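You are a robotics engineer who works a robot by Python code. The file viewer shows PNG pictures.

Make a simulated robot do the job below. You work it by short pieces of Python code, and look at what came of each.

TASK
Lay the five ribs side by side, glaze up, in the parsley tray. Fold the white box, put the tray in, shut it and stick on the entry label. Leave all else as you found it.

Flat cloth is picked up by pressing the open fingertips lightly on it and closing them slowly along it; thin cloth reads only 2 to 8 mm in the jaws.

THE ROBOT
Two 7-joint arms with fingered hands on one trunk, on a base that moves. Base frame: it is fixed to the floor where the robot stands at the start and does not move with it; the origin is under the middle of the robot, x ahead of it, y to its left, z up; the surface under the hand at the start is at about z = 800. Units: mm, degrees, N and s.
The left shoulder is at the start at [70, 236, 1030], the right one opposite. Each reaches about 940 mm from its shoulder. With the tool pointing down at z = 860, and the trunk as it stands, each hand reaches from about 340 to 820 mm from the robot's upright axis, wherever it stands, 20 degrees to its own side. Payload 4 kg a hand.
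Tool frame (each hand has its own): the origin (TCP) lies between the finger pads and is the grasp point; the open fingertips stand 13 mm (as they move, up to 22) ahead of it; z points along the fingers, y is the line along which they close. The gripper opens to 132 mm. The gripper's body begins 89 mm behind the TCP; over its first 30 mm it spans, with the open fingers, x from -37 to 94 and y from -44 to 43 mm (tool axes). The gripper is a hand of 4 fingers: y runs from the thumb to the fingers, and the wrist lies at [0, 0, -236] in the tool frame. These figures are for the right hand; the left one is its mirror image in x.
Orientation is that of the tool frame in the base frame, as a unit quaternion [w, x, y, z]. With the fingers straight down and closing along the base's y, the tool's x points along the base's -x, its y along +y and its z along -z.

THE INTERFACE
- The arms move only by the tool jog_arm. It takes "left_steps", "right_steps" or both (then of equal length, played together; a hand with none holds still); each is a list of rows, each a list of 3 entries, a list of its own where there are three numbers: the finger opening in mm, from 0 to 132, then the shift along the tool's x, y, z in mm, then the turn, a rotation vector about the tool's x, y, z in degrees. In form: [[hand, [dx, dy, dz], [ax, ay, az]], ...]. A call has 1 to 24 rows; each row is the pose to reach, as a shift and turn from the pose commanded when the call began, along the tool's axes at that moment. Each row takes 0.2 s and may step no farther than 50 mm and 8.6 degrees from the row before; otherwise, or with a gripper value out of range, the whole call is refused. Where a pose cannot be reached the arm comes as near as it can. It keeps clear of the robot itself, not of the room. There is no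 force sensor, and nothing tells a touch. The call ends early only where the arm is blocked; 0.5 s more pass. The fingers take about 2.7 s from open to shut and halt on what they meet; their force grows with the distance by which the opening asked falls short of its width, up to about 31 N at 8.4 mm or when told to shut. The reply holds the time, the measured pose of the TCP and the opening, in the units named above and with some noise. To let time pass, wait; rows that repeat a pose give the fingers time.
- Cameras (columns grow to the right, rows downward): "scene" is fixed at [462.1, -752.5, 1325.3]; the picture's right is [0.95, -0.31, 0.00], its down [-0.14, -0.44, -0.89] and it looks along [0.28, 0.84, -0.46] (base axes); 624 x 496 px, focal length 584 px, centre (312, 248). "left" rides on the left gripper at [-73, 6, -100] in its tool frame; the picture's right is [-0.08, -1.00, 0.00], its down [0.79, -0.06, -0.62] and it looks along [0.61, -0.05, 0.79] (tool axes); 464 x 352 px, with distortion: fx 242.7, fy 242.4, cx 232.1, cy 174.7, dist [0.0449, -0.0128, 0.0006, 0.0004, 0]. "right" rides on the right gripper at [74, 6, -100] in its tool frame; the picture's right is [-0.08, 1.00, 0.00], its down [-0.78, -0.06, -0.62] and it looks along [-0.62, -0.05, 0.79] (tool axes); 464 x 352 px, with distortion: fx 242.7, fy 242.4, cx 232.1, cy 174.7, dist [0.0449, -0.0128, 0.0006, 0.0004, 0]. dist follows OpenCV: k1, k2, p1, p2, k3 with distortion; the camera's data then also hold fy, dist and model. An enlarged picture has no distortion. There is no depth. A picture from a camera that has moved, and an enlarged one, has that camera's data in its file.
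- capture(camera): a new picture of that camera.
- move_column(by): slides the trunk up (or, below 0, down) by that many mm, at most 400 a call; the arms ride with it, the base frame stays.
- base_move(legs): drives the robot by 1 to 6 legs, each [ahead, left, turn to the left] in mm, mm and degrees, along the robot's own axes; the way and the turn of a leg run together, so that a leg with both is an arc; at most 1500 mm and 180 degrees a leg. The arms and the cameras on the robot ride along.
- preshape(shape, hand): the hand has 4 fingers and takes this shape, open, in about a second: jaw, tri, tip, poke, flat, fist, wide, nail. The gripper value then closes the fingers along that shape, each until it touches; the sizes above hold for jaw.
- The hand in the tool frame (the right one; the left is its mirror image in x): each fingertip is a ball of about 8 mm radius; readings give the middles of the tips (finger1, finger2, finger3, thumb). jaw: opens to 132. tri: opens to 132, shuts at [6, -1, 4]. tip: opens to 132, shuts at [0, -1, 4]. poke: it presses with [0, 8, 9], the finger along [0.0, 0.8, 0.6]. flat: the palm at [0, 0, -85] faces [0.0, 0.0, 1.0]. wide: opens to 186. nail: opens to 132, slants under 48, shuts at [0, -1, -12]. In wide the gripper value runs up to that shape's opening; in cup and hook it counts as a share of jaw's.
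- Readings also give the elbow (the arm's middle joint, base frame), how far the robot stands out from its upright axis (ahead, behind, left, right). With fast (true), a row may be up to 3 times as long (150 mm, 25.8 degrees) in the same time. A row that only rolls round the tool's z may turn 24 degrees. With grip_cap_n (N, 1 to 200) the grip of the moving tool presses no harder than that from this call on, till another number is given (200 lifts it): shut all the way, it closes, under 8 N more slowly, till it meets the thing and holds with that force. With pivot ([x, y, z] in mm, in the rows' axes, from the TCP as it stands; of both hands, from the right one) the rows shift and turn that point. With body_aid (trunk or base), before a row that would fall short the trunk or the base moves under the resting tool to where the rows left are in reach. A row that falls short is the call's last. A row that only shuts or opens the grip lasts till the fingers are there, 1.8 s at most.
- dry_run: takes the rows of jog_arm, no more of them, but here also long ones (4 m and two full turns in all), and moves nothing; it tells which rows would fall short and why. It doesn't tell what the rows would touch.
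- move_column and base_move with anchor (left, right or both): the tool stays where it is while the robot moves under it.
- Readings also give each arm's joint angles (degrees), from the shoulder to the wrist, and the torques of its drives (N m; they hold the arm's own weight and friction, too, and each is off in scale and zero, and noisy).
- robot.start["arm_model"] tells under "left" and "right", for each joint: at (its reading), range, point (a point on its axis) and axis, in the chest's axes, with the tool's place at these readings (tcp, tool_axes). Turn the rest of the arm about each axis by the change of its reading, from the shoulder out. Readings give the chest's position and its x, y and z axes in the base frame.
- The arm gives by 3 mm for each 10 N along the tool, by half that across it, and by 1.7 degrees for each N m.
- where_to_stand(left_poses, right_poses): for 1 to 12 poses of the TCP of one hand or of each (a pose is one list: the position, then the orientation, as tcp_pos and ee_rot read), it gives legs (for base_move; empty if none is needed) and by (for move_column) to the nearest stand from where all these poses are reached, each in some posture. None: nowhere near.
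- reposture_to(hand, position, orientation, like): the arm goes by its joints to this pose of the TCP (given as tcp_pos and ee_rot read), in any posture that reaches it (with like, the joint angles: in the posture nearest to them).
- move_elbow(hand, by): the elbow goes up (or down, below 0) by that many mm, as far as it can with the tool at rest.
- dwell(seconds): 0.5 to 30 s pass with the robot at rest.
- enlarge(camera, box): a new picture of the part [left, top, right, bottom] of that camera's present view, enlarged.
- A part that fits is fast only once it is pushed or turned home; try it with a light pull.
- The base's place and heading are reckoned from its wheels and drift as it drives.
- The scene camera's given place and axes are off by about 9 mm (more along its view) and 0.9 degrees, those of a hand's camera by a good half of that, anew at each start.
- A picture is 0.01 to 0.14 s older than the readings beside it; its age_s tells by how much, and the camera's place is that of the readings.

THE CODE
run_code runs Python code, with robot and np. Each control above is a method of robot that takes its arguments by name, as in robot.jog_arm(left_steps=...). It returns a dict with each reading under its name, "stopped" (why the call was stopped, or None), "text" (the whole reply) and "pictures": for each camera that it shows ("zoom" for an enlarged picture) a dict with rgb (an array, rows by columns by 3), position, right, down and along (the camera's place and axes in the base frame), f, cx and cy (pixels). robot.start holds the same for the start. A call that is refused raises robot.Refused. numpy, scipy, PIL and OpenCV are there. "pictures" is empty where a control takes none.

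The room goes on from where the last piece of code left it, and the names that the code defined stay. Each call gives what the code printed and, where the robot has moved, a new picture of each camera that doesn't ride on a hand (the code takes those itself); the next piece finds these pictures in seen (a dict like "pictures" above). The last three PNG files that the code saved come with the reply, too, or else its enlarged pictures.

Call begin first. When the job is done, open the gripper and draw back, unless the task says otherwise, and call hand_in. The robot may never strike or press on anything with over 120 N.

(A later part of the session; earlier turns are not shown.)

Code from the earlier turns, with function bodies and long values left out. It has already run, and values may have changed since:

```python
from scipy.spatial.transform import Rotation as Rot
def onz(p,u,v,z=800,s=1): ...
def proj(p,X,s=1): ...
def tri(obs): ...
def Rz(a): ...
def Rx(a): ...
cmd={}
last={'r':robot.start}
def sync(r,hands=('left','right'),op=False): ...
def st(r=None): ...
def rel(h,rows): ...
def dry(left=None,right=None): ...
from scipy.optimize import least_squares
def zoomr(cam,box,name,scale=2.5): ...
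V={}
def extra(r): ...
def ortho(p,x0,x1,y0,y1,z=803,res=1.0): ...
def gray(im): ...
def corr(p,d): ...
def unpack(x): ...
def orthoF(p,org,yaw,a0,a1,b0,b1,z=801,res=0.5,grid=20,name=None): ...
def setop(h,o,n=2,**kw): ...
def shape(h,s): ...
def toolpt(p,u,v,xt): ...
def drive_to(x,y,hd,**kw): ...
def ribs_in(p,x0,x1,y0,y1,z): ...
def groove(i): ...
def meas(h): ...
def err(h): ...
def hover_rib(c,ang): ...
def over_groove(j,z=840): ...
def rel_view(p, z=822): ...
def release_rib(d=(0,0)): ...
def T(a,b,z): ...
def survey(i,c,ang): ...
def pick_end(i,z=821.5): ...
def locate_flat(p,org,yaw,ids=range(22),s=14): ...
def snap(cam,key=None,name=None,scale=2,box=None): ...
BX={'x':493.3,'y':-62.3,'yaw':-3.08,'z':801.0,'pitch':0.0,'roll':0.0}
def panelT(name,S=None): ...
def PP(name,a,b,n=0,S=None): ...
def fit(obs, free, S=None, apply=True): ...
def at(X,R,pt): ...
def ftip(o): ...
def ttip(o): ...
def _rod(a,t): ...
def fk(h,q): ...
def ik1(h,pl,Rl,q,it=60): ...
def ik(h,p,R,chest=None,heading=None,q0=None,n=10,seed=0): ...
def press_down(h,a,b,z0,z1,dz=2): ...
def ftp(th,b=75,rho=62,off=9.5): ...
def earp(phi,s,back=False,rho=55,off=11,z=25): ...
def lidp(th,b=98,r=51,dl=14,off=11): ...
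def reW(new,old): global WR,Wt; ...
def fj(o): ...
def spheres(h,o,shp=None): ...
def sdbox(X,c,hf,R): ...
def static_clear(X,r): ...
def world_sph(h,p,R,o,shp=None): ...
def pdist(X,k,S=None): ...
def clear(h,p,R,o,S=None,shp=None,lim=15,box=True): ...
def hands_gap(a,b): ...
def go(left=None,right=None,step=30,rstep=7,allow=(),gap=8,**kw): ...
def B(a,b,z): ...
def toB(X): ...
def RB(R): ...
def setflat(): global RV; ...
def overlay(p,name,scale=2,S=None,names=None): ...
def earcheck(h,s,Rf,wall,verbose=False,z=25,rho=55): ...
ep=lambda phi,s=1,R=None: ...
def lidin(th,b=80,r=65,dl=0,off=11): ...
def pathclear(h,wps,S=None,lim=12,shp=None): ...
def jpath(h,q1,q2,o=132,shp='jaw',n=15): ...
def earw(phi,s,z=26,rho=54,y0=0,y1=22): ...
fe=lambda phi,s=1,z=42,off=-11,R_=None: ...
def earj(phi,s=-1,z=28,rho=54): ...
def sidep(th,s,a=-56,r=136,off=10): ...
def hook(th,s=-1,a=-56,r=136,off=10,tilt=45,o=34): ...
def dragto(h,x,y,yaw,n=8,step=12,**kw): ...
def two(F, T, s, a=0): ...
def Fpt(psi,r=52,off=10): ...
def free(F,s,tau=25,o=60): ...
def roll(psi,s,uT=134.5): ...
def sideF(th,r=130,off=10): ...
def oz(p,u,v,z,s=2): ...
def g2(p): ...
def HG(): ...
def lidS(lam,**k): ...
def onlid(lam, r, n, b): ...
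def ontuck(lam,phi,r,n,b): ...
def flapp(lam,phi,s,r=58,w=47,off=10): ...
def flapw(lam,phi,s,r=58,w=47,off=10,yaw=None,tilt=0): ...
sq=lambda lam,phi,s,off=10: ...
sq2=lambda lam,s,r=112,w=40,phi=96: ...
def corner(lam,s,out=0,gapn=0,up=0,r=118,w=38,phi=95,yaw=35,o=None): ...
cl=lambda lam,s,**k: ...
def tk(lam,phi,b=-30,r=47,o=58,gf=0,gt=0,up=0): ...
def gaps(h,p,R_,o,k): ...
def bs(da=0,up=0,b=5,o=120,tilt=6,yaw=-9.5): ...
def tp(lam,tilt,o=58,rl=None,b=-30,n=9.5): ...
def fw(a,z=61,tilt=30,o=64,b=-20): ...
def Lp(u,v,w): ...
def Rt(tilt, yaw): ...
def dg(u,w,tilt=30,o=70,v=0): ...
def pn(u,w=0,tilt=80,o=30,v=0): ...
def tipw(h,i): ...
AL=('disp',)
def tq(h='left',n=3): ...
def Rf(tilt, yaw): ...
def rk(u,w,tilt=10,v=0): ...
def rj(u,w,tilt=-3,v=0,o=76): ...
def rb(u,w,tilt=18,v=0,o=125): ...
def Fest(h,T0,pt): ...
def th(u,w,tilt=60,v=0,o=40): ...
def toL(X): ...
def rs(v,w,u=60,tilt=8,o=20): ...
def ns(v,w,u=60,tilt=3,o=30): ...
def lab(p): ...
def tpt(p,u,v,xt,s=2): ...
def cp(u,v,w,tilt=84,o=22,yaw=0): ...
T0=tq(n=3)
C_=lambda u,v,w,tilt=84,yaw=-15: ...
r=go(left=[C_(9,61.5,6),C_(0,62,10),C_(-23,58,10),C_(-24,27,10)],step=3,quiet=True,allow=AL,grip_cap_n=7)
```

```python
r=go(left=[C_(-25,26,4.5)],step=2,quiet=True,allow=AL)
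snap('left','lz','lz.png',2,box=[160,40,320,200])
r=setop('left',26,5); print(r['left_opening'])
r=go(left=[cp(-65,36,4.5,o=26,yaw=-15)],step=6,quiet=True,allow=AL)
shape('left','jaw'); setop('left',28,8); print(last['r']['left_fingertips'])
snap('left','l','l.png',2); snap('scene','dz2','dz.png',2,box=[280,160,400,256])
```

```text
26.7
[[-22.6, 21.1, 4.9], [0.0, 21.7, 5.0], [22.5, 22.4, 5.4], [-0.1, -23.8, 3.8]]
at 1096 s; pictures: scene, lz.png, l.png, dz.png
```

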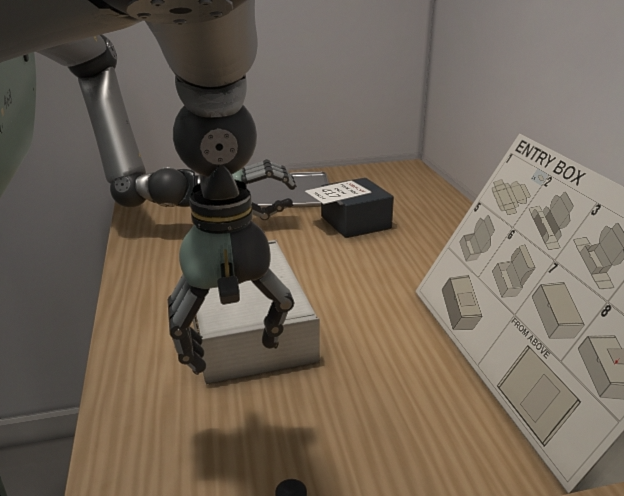

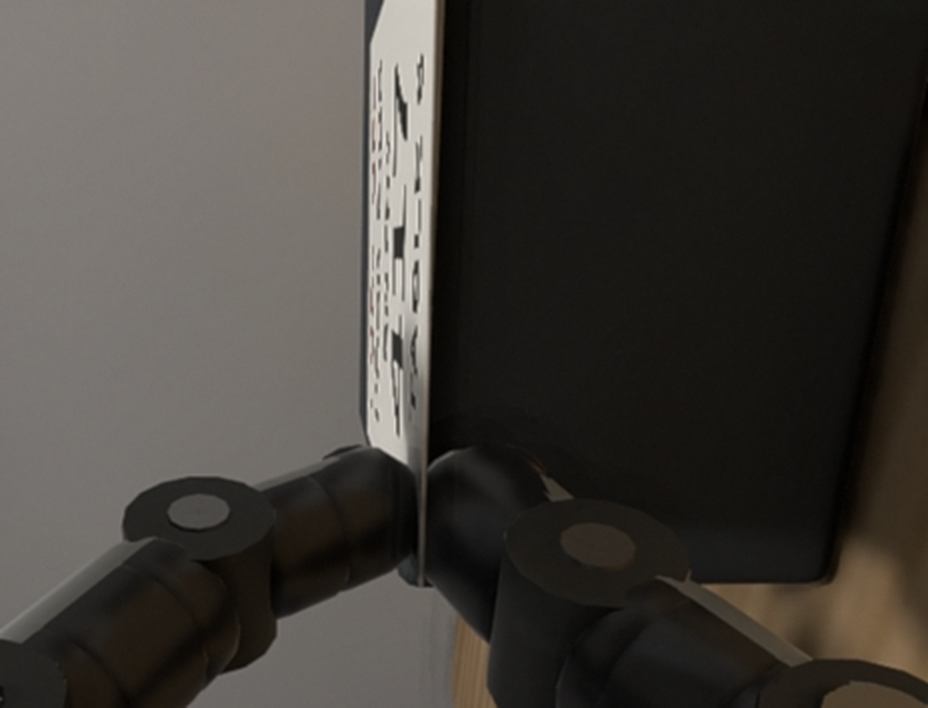

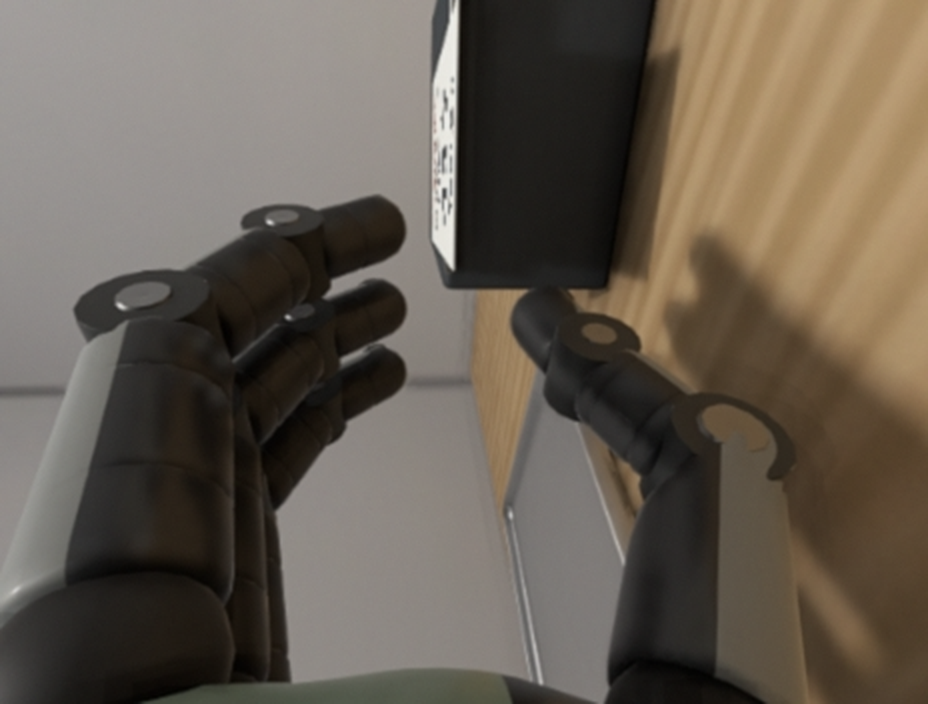

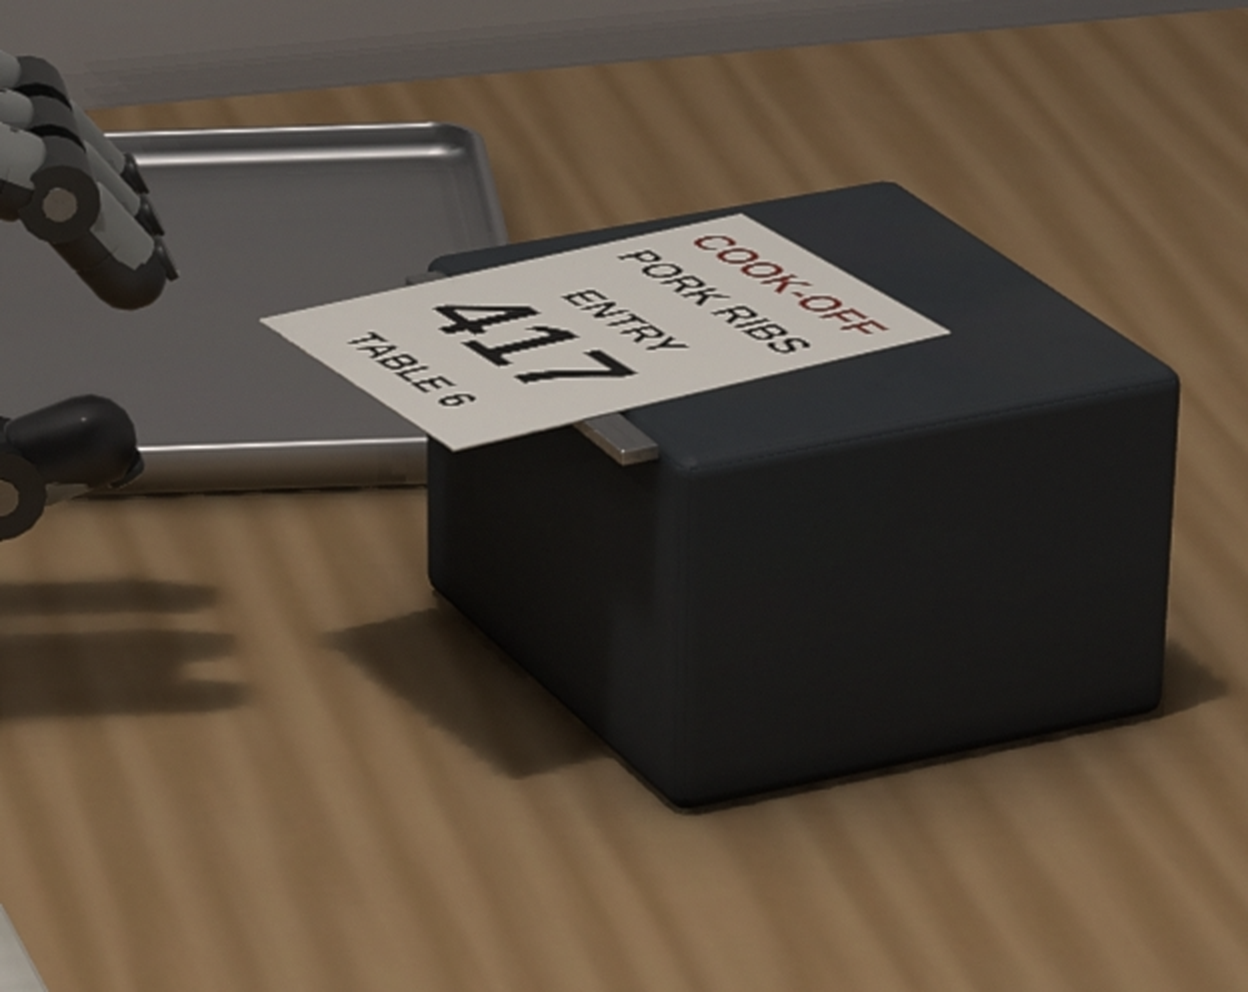

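```python
A=np.array([toL(onz(V['dz2'],u,v,875,2))[:2] for u,v in ((259,320),(453,449),(951,332),(742,213),(622,452),(405,277))]); print(np.round(A,1).tolist())
off=np.array([4.5,-4.8])-(A[4]+A[5])/2; A=A[:4]+off; d=(A[2]+A[3]-A[0]-A[1]); print(off,'near mid',(A[0]+A[1])/2,'yaw',np.degrees(np.arctan2(d[1],d[0])))
Rp=Rf(76,-2.2); pp=at(B(-50,-20,106),Rp,[0,-1,4.3])
for bx,by,hd,cz in ((-20,-35,-3,1260),(-20,-35,-3,1160),(-20,-100,-3,1200),(30,-100,-10,1200),(-60,-60,-5,1200),(0,-35,-20,1200),(-20,-35,-3,1360)):
    print(bx,by,hd,cz,ik('left',pp,Rp,chest=[bx+4,by,cz],heading=hd,q0=[40,40,-110,110,40,-60,90],n=3))
```

```text
[[-33.2, 25.8], [-25.6, -49.6], [88.1, -37.8], [80.8, 37.8], [2.7, -64.4], [2.7, 34.6]]
[ 1.794 10.077] near mid [-27.605  -1.846] yaw 5.982499049127632
-20 -35 -3 1260 [([-2, 6, -48, 110, 53, -25, -10], 29, [75, 207, 912])]
-20 -35 -3 1160 [([1, -2, -47, 122, 60, -34, -30], 21, [88, 161, 815]), ([84, 26, -114, 124, -21, -98, 132], 17, [390, 307, 1113])]
-20 -100 -3 1200 [([-3, 12, -42, 124, 51, -35, -14], 20, [70, 182, 856])]
30 -100 -10 1200 [([-19, 10, -37, 135, 53, -27, -22], 9, [64, 176, 865]), ([79, 39, -120, 135, -40, -110, 156], 5, [449, 267, 1130])]
-60 -60 -5 1200 [([4, 8, -44, 116, 54, -36, -14], 28, [82, 192, 856]), ([92, 25, -129, 118, -20, -91, 146], 18, [367, 262, 1192])]
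0 -35 -20 1200 [([-16, 2, -34, 131, 58, -24, -27], 13, [79, 184, 859]), ([74, 43, -115, 132, -31, -112, 146], 3, [466, 275, 1114])]
-20 -35 -3 1360 [([0, 8, -52, 93, 51, -16, 6], 31, [82, 220, 1013])]
at 1096 s; pictures: none, as the robot has not moved
```

```python
G_=lambda u,w,o,tilt=84:cp(u,-3.5+(u+21)*0.105,w,tilt=tilt,o=o,yaw=6)
W=[G_(-58,4.3,28),G_(-20.5,4.0,28)]
pathclear('left',W,lim=20)
r=go(left=W,step=6,quiet=True,allow=AL); st()
snap('left','lz','lz.png',2,box=[160,60,320,220]); snap('scene','dz2','dz.png',2,box=[290,165,370,229])
```

```text
path 7 {}
left [820.3 283.9 877.4] err [ 0.   0.4 -1.5] rerr [-0.1  0.1 -0.2] open 27.8 q [6, 44, -61, 108, 71, -27, 26] elb [386, 467, 993]
right [ 552.8 -219.8  932.2] err [ 0.2 -0.8 -0.1] rerr [0. 0. 0.] open 63.8 q [113, 47, -121, 142, -70, -1, 0] elb [496, -474, 1345]
t 1099.3 base [230.5, 22.1, -5.2] chest [233.8, 21.0, 1259.4]
at 1099 s; pictures: scene, lz.png, dz.png
```

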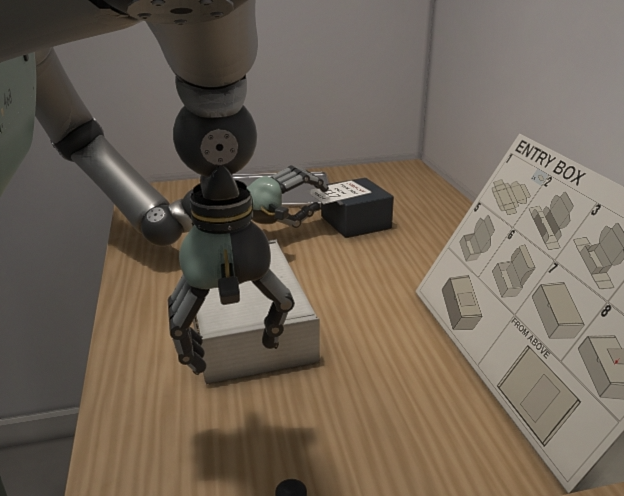

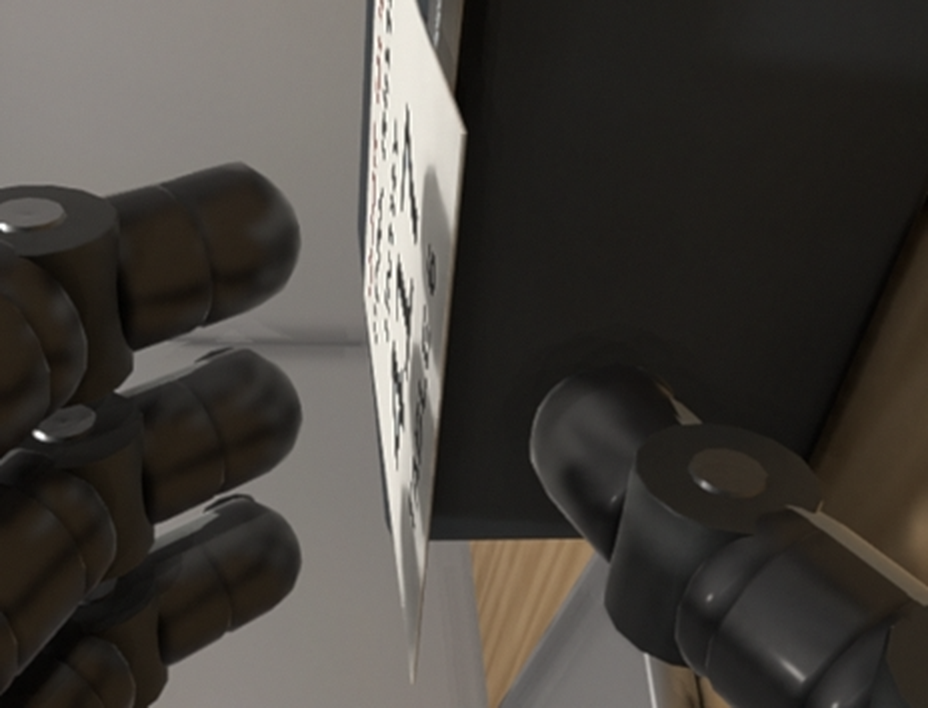

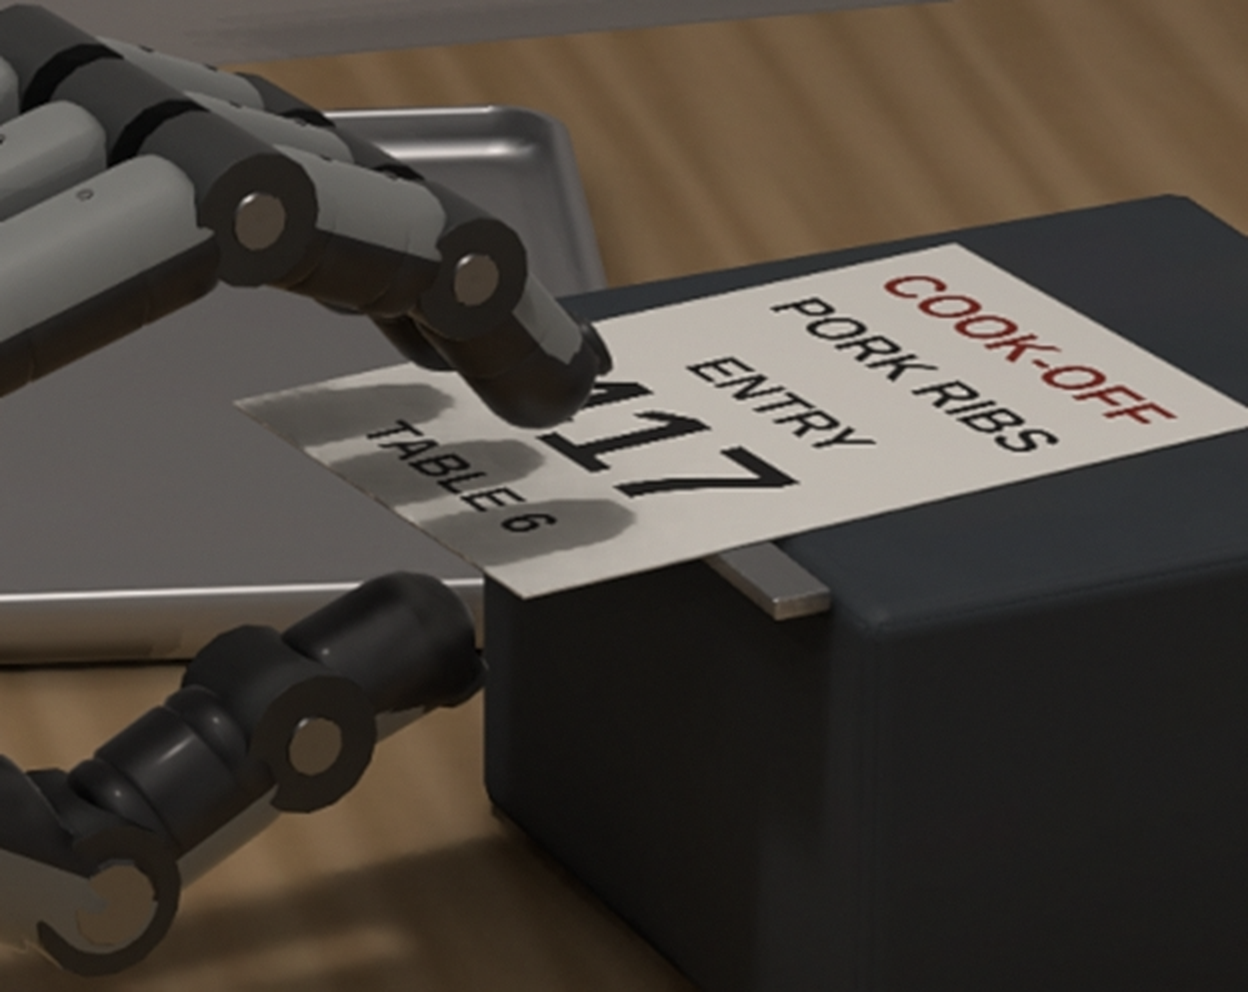

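```python
r=setop('left',0,5,grip_cap_n=7.5); print(r['left_opening'],r['left_fingertips'])
snap('left','lz','lz.png',2,box=[160,60,320,220])
r=go(left=[G_(-22,10,0),G_(-30,30,0),G_(-50,80,0,tilt=86)],step=5,quiet=True,allow=AL); st(); print(last['r']['left_fingertips'])
snap('left','l','l.png',2); snap('scene','dz2','dz.png',2,box=[270,120,390,216])
```

```text
0.0 [[-22.6, 6.8, 5.2], [-0.1, 6.0, 5.4], [22.4, 6.7, 5.7], [0.3, -8.1, 3.8]]
left [790.5 278.4 952.9] err [-0.6  0.6 -1.9] rerr [-0.3  0.3 -0.2] open 0.0 q [-4, 43, -48, 124, 70, -26, 11] elb [341, 465, 988]
right [ 552.5 -219.8  932.2] err [-0.1 -0.8 -0.1] rerr [0. 0. 0.] open 63.8 q [113, 47, -121, 142, -70, -1, 0] elb [502, -475, 1345]
t 1105.5 base [230.5, 22.1, -5.2] chest [233.3, 19.8, 1260.0]
[[-22.6, 6.8, 5.2], [-0.1, 6.0, 5.4], [22.4, 6.7, 5.7], [0.3, -8.1, 3.8]]
at 1106 s; pictures: scene, lz.png, l.png, dz.png
```

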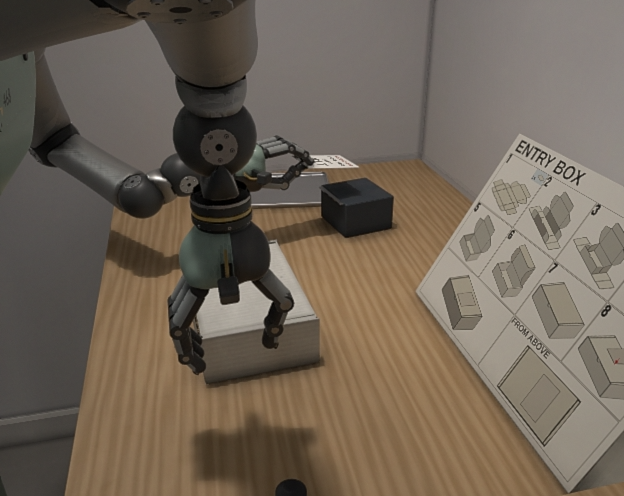

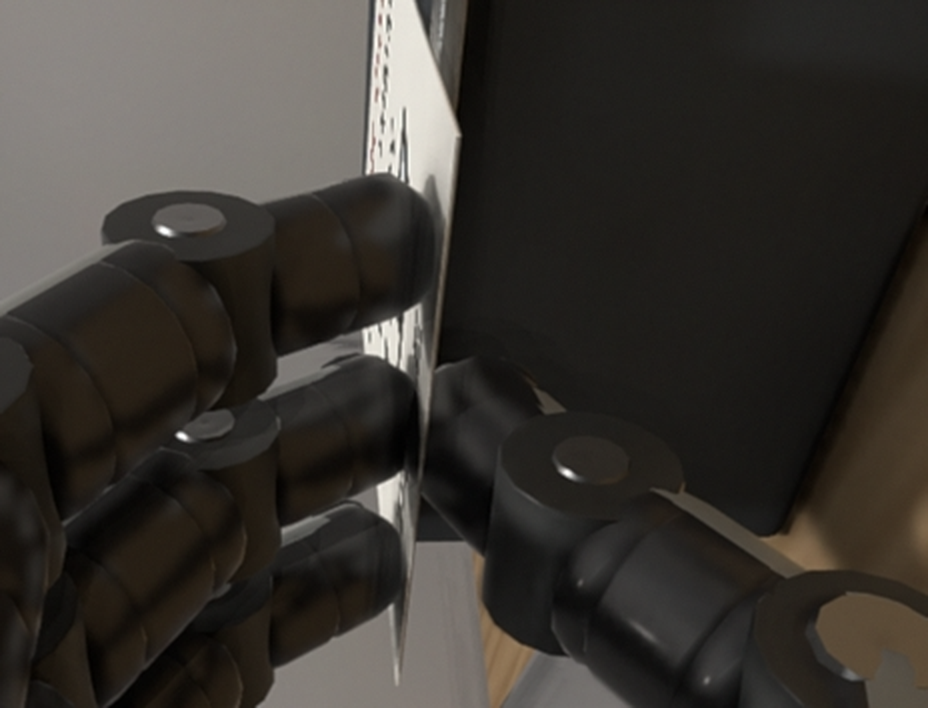

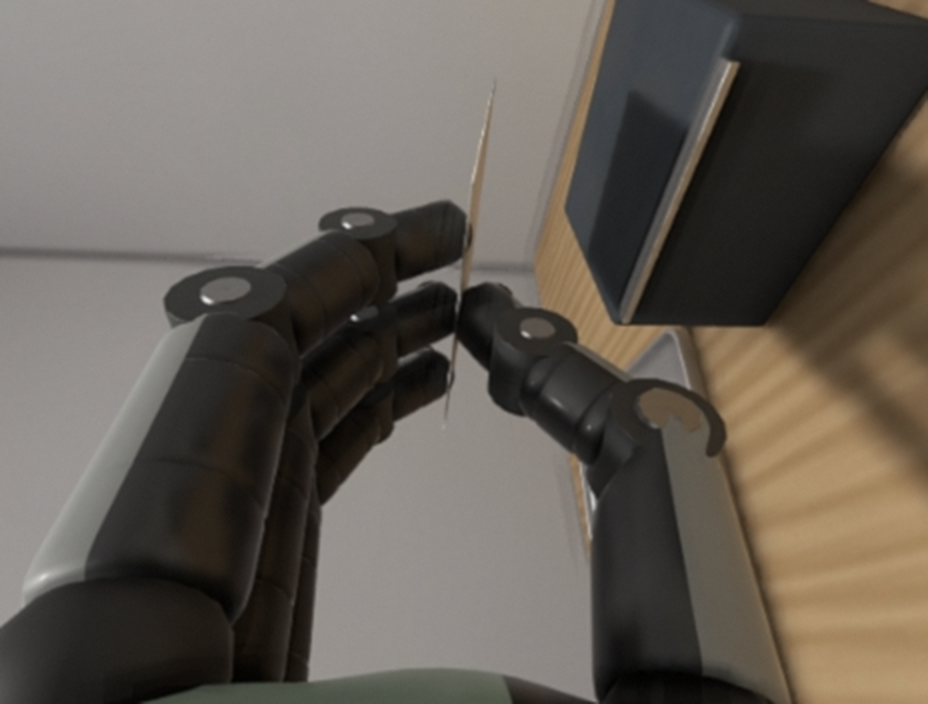

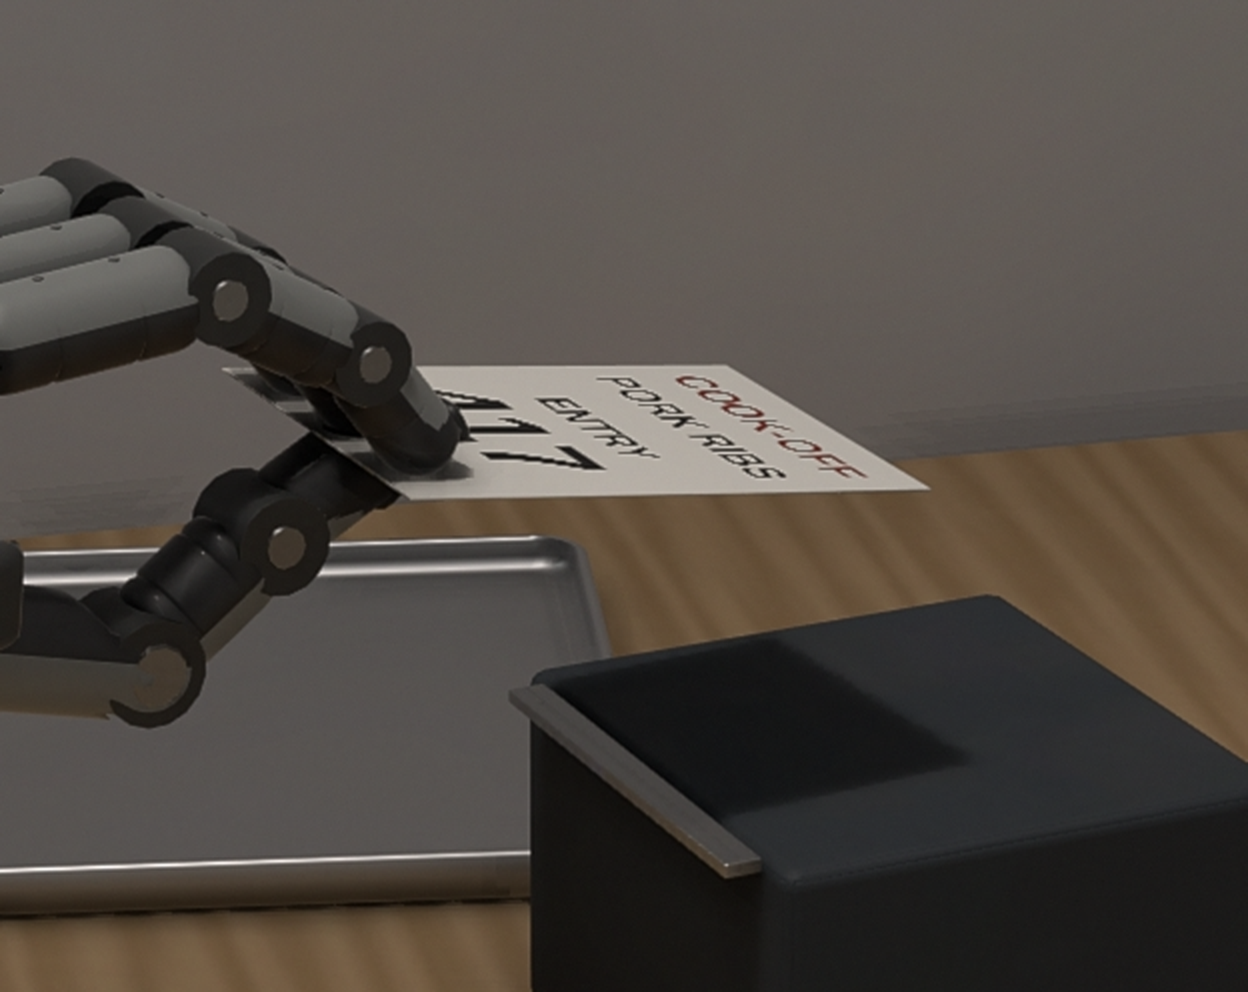

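```python
r=robot.move_column(by=100); sync(r); last['r']=r; print(r['stopped'])
drive_to(-25,-40,-3)
cmd['left'][2]=0; print(cmd['left'][2],cmd['right'][2],last['r']['left_opening'])
snap('right','r','r.png',2); snap('left','l','l.png',2)
```

```text
None
[] None
left [ 524.4  233.6 1053.1] err [0. 0. 0.] rerr [0. 0. 0.] open 0.0 q [-4, 42, -49, 124, 71, -25, 10] elb [70, 404, 1086]
right [ 301.2 -271.7 1031.4] err [0. 0. 0.] rerr [0. 0. 0.] open 63.8 q [113, 47, -121, 142, -70, -1, 0] elb [257, -532, 1446]
t 1110.2 base [-24.8, -41.1, -3.1] chest [-23.0, -43.9, 1358.4]
0 64.0 0.0
at 1110 s; pictures: scene, r.png, l.png
```

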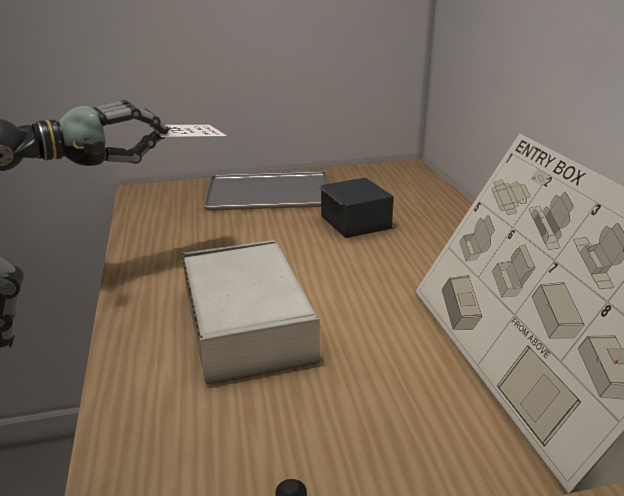

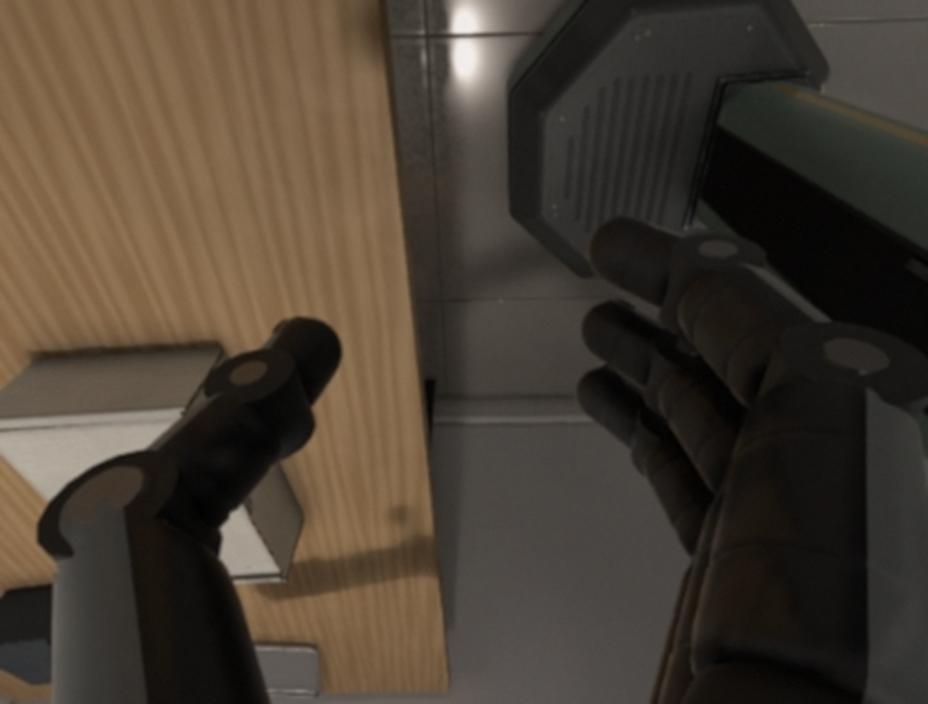

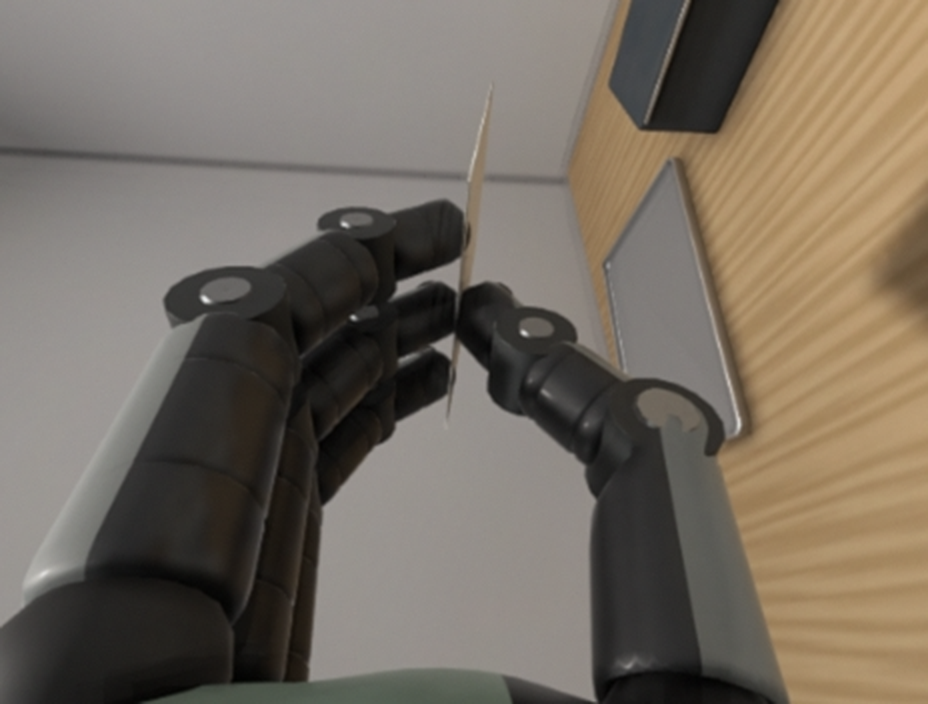

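```python
def pl(a,b,z,tilt=80,o=0,yaw=0,roll=0): R_=Rz(BX['yaw']+yaw)*Rx(roll)*Rf(tilt,0); return (at(B(a,b,z),R_,np.array([0,-1,4.3])),R_,o)
WL=[pl(-60,90,200,84),pl(-49,-20,155,80)]
WRr=[(np.array([450,-230,1045.]),Rt(8,-2),100),(np.array([595,-135,1045.]),Rt(15,-2),132)]
pathclear('left',WL,lim=25); print(hands_gap(WL[-1],WRr[-1]))
r=go(left=WL,right=WRr,step=15,quiet=True); st()
snap('right','r','r.png',2); snap('left','l','l.png',2); snap('scene','s','s.png',2,box=[150,200,370,400])
```

```text
path 19 {}
(54, 'f1', 'fT')
left [554.3 -19.3 957.3] err [ 0.9 -0.6 -0.4] rerr [-0.2  0.1  0.4] open 0.0 q [7, 14, -61, 99, 61, -21, 7] elb [113, 245, 1022]
right [ 597.  -136.3 1045.2] err [ 2.  -1.3  0.2] rerr [ 0.  -0.  -0.1] open 132.1 q [106, 14, -116, 87, -63, 2, -17] elb [363, -354, 1440]
t 1115.2 base [-24.8, -41.1, -3.1] chest [-23.1, -43.7, 1358.7]
at 1115 s; pictures: scene, r.png, l.png, s.png
```

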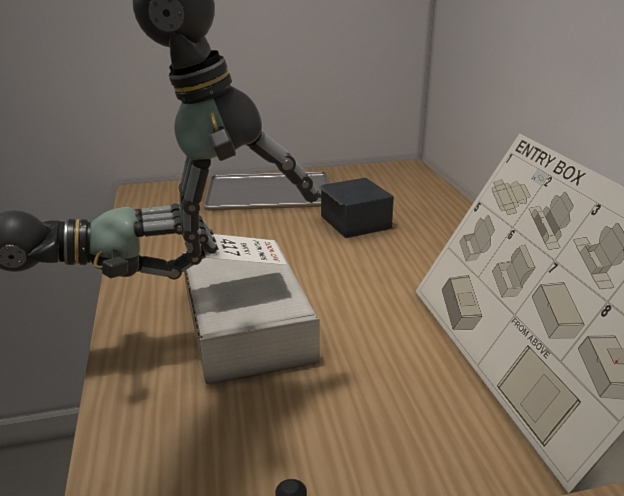

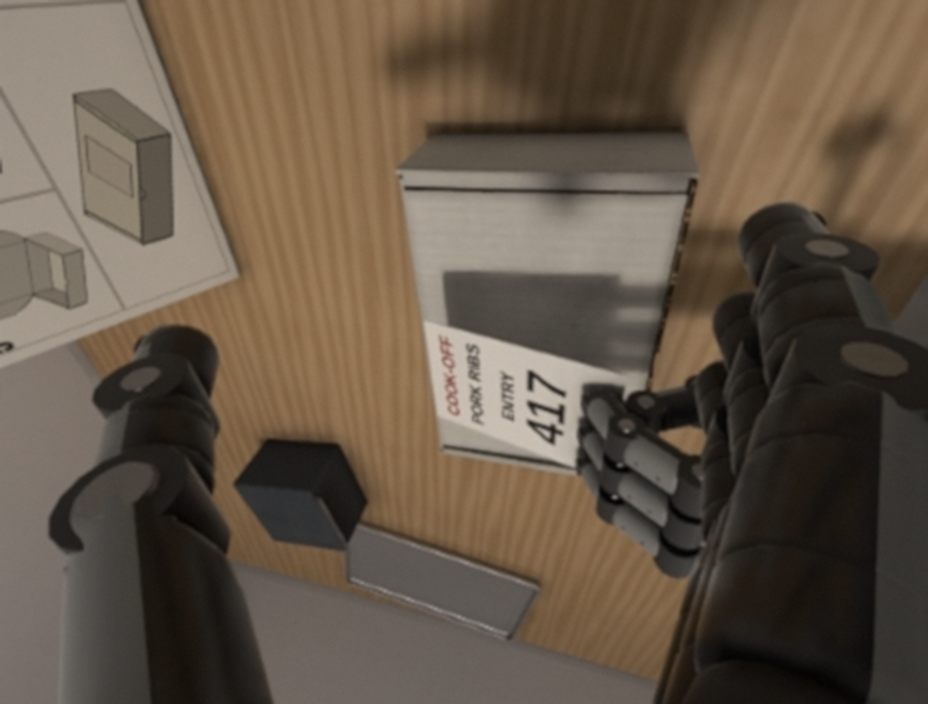

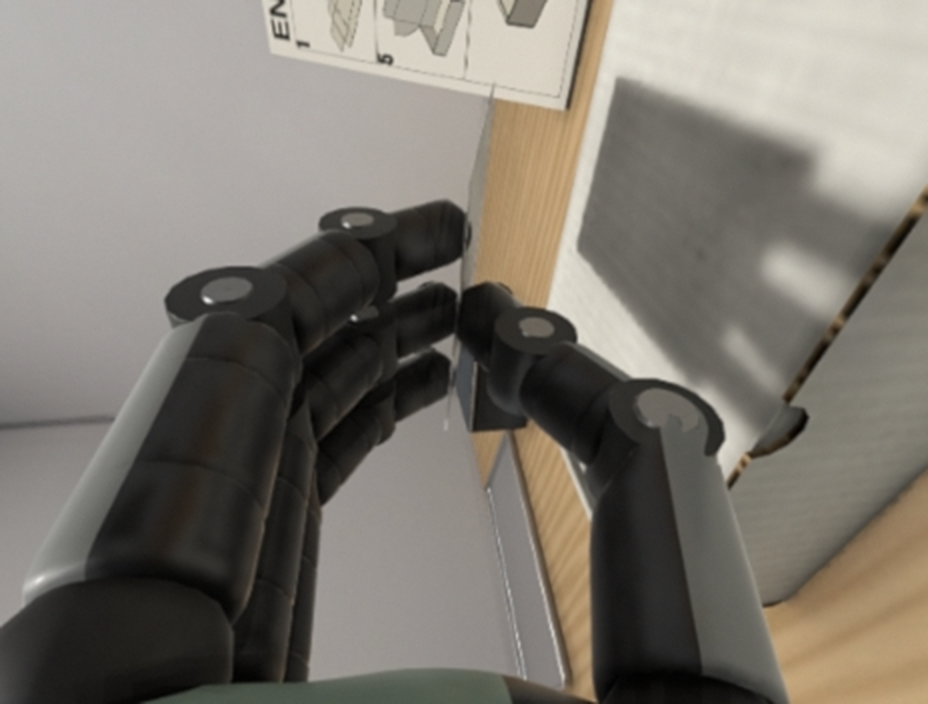

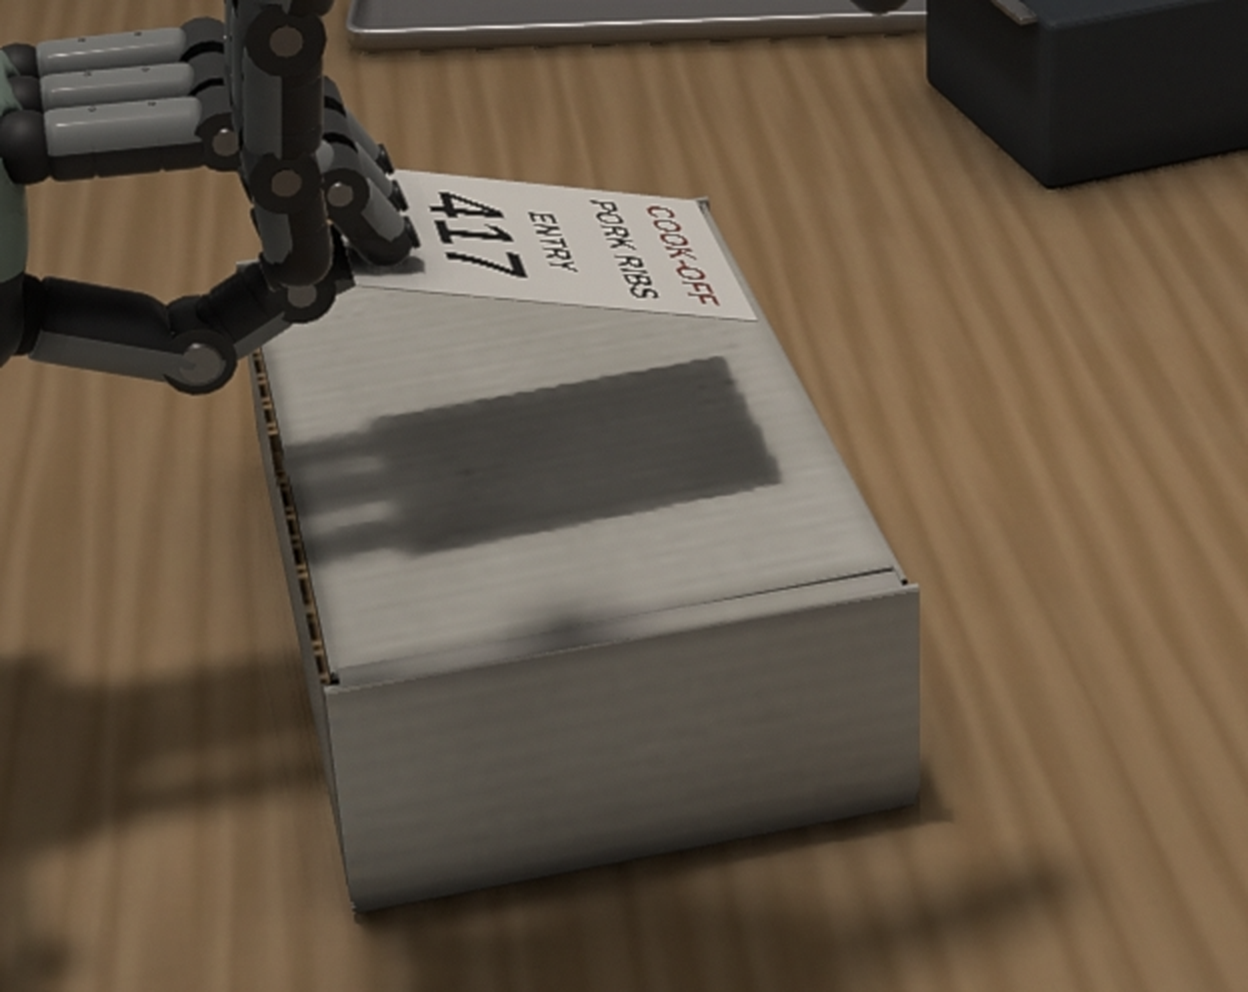

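```python
p=snap('right','rz','rz.png',2,box=[185,55,375,250])
```

```text
at 1115 s; pictures: rz.png
```

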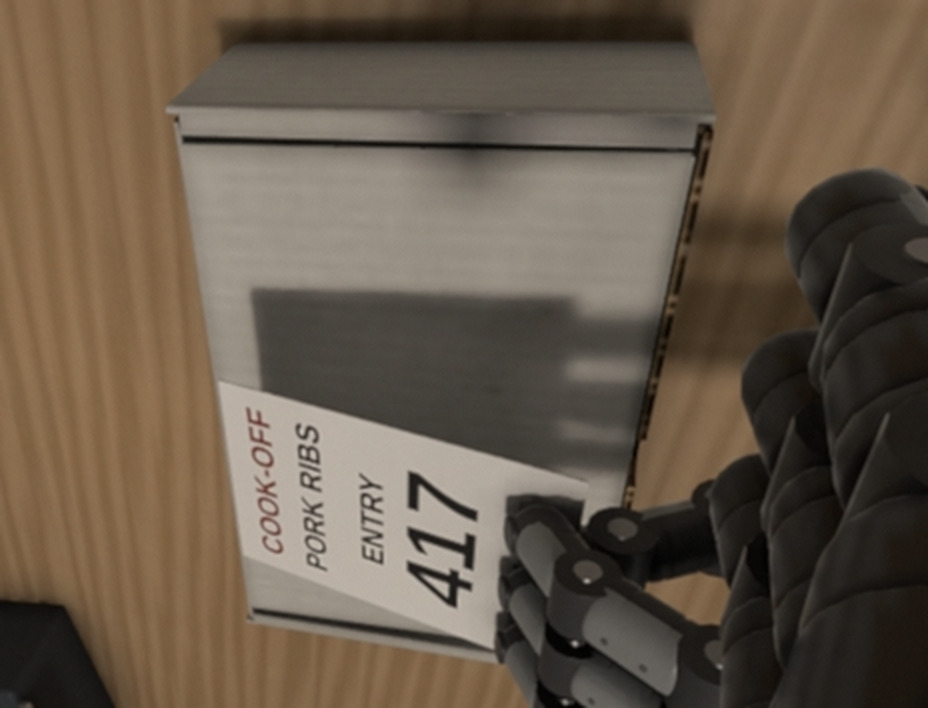

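```python
ft=[((919,586),(166,108),876),((326,689),(714,116),876),((706,198),(248,622),876),((893,569),(183,141),876),((356,908),(694,43),801),((918,803),(233,44),801)]
Xs=np.array([onz(V['s'],*a,z,2) for a,b,z in ft]); Xr=np.array([onz(V['rz'],*b,z,2) for a,b,z in ft])
print(np.round([toB(x) for x in Xs],1).tolist()); print(np.round([toB(x) for x in Xr],1).tolist())
def mv(p,x):
    q=dict(p); D=Rot.from_rotvec(np.radians(x[3:])) if 'Rot' in globals() else None
    return q
from scipy.spatial.transform import Rotation as RR
def mv(p,x):
    q=dict(p); D=RR.from_rotvec(np.radians(x[3:])); q['position']=np.array(p['position'])+x[:3]
    for k in ('right','down','along'): q[k]=D.apply(p[k])
    return q
def reg(p,X,uv,s=2):
    o=least_squares(lambda x:np.r_[(proj(mv(p,x),X,s)-uv).ravel()/s,x[:3]*0.05,x[3:]*0.5],np.zeros(6)); print('reg',np.round(o.x,1),np.round(o.fun[:-6],1)); return mv(p,o.x)
PR=reg(V['rz'],Xs,np.array([b for a,b,z in ft],float))
for nm,a,b in (('FR',(755,321),(218,380)),('FL',(697,200),(243,555)),('NR',(335,286),(587,481))):
    X,e=tri([(V['s'],*a,2),(PR,*b,2)]); print(nm,np.round(toB(X),1),e)
print(np.round(toB(tipw('left',3)),1))
```

```text
[[82.1, -129.2, 75.0], [-78.4, -128.5, 75.0], [81.7, 117.9, 75.0], [77.7, -119.2, 75.0], [-77.2, -126.0, 0.0], [82.0, -128.0, 0.0]]
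[[80.3, -125.0, 75.0], [-79.9, -125.1, 75.0], [80.1, 122.9, 75.0], [76.2, -114.6, 75.0], [-80.5, -123.9, 0.0], [82.6, -124.2, 0.0]]
reg [ 1.9 -4.8 -2.9  0.4  0.1 -0.3] [-1.4  0.1  1.6 -0.   1.1 -0.2 -0.8 -0.5 -2.2  1.   2.  -0.5]
FR [ 54.2 -65.6 128.7] [0.3, 0.3]
FL [ 55.1   9.7 130.2] [0.0, 0.0]
NR [-56.9 -62.4 155.2] [3.4, 3.4]
[-49.8 -20.2 147.7]
at 1115 s; pictures: none, as the robot has not moved
```

```python
for T in (80,78,76,74,72):
    th_=14.5+80-T; z=75.5+106*np.sin(np.radians(th_)); w=pl(-46,-17.5,z,T)
    print(T,th_,round(z,1),clear('left',*w,lim=15),clear('left',*pl(-46,-17.5,z,T,o=8),lim=15))
```

```text
80 14.5 102.0 {'front': (-6, 't1'), 'lid': (-4, 't1'), 'tuck': (-3, 't1')} {'front': (-7, 't1'), 'lid': (-7, 't1'), 'tuck': (-6, 't1')}
78 16.5 105.6 {'front': (-3, 't1'), 'lid': (0, 't1'), 'tuck': (1, 't1')} {'front': (-4, 't1'), 'lid': (-3, 't1'), 'tuck': (-1, 't1')}
76 18.5 109.1 {'front': (1, 't1'), 'lid': (5, 't1'), 'tuck': (5, 't1')} {'front': (0, 't1'), 'lid': (2, 't1'), 'tuck': (3, 't1')}
74 20.5 112.6 {'front': (6, 't1'), 'lid': (9, 't1'), 'tuck': (10, 't1')} {'front': (4, 't1'), 'lid': (7, 't1'), 'tuck': (8, 't1')}
72 22.5 116.1 {'front': (10, 't1'), 'lid': (14, 't1'), 'tuck': (14, 't1')} {'front': (9, 't1'), 'lid': (11, 't1'), 'tuck': (13, 't1')}
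at 1115 s; pictures: none, as the robot has not moved
```

```python
P_=lambda a,z,o=0,T=74.5:pl(a,-17.5,z,T,o=o,yaw=0.9,roll=-0.9)
r=go(left=[P_(-44,135),P_(-44,117)],step=5,quiet=True); st(); print(np.round(toB(tipw('left',3)),1))
snap('right','rz','rz.png',2,box=[185,55,375,250]); snap('left','l','l.png',2); snap('scene','s','s.png',2,box=[150,200,370,400])
```

```text
left [559.1 -17.8 920. ] err [ 0.4 -1.3 -0.1] rerr [-0.  -0.  -0.1] open 0.0 q [7, 14, -59, 95, 57, -24, 11] elb [114, 240, 1018]
right [ 597.3 -136.4 1045.3] err [ 2.3 -1.4  0.3] rerr [ 0.1 -0.1 -0.1] open 132.1 q [106, 14, -116, 87, -63, 2, -18] elb [363, -354, 1440]
t 1117.4 base [-24.8, -41.1, -3.1] chest [-23.4, -43.7, 1358.7]
[-45.9 -18.7 110.2]
at 1117 s; pictures: scene, rz.png, l.png, s.png
```

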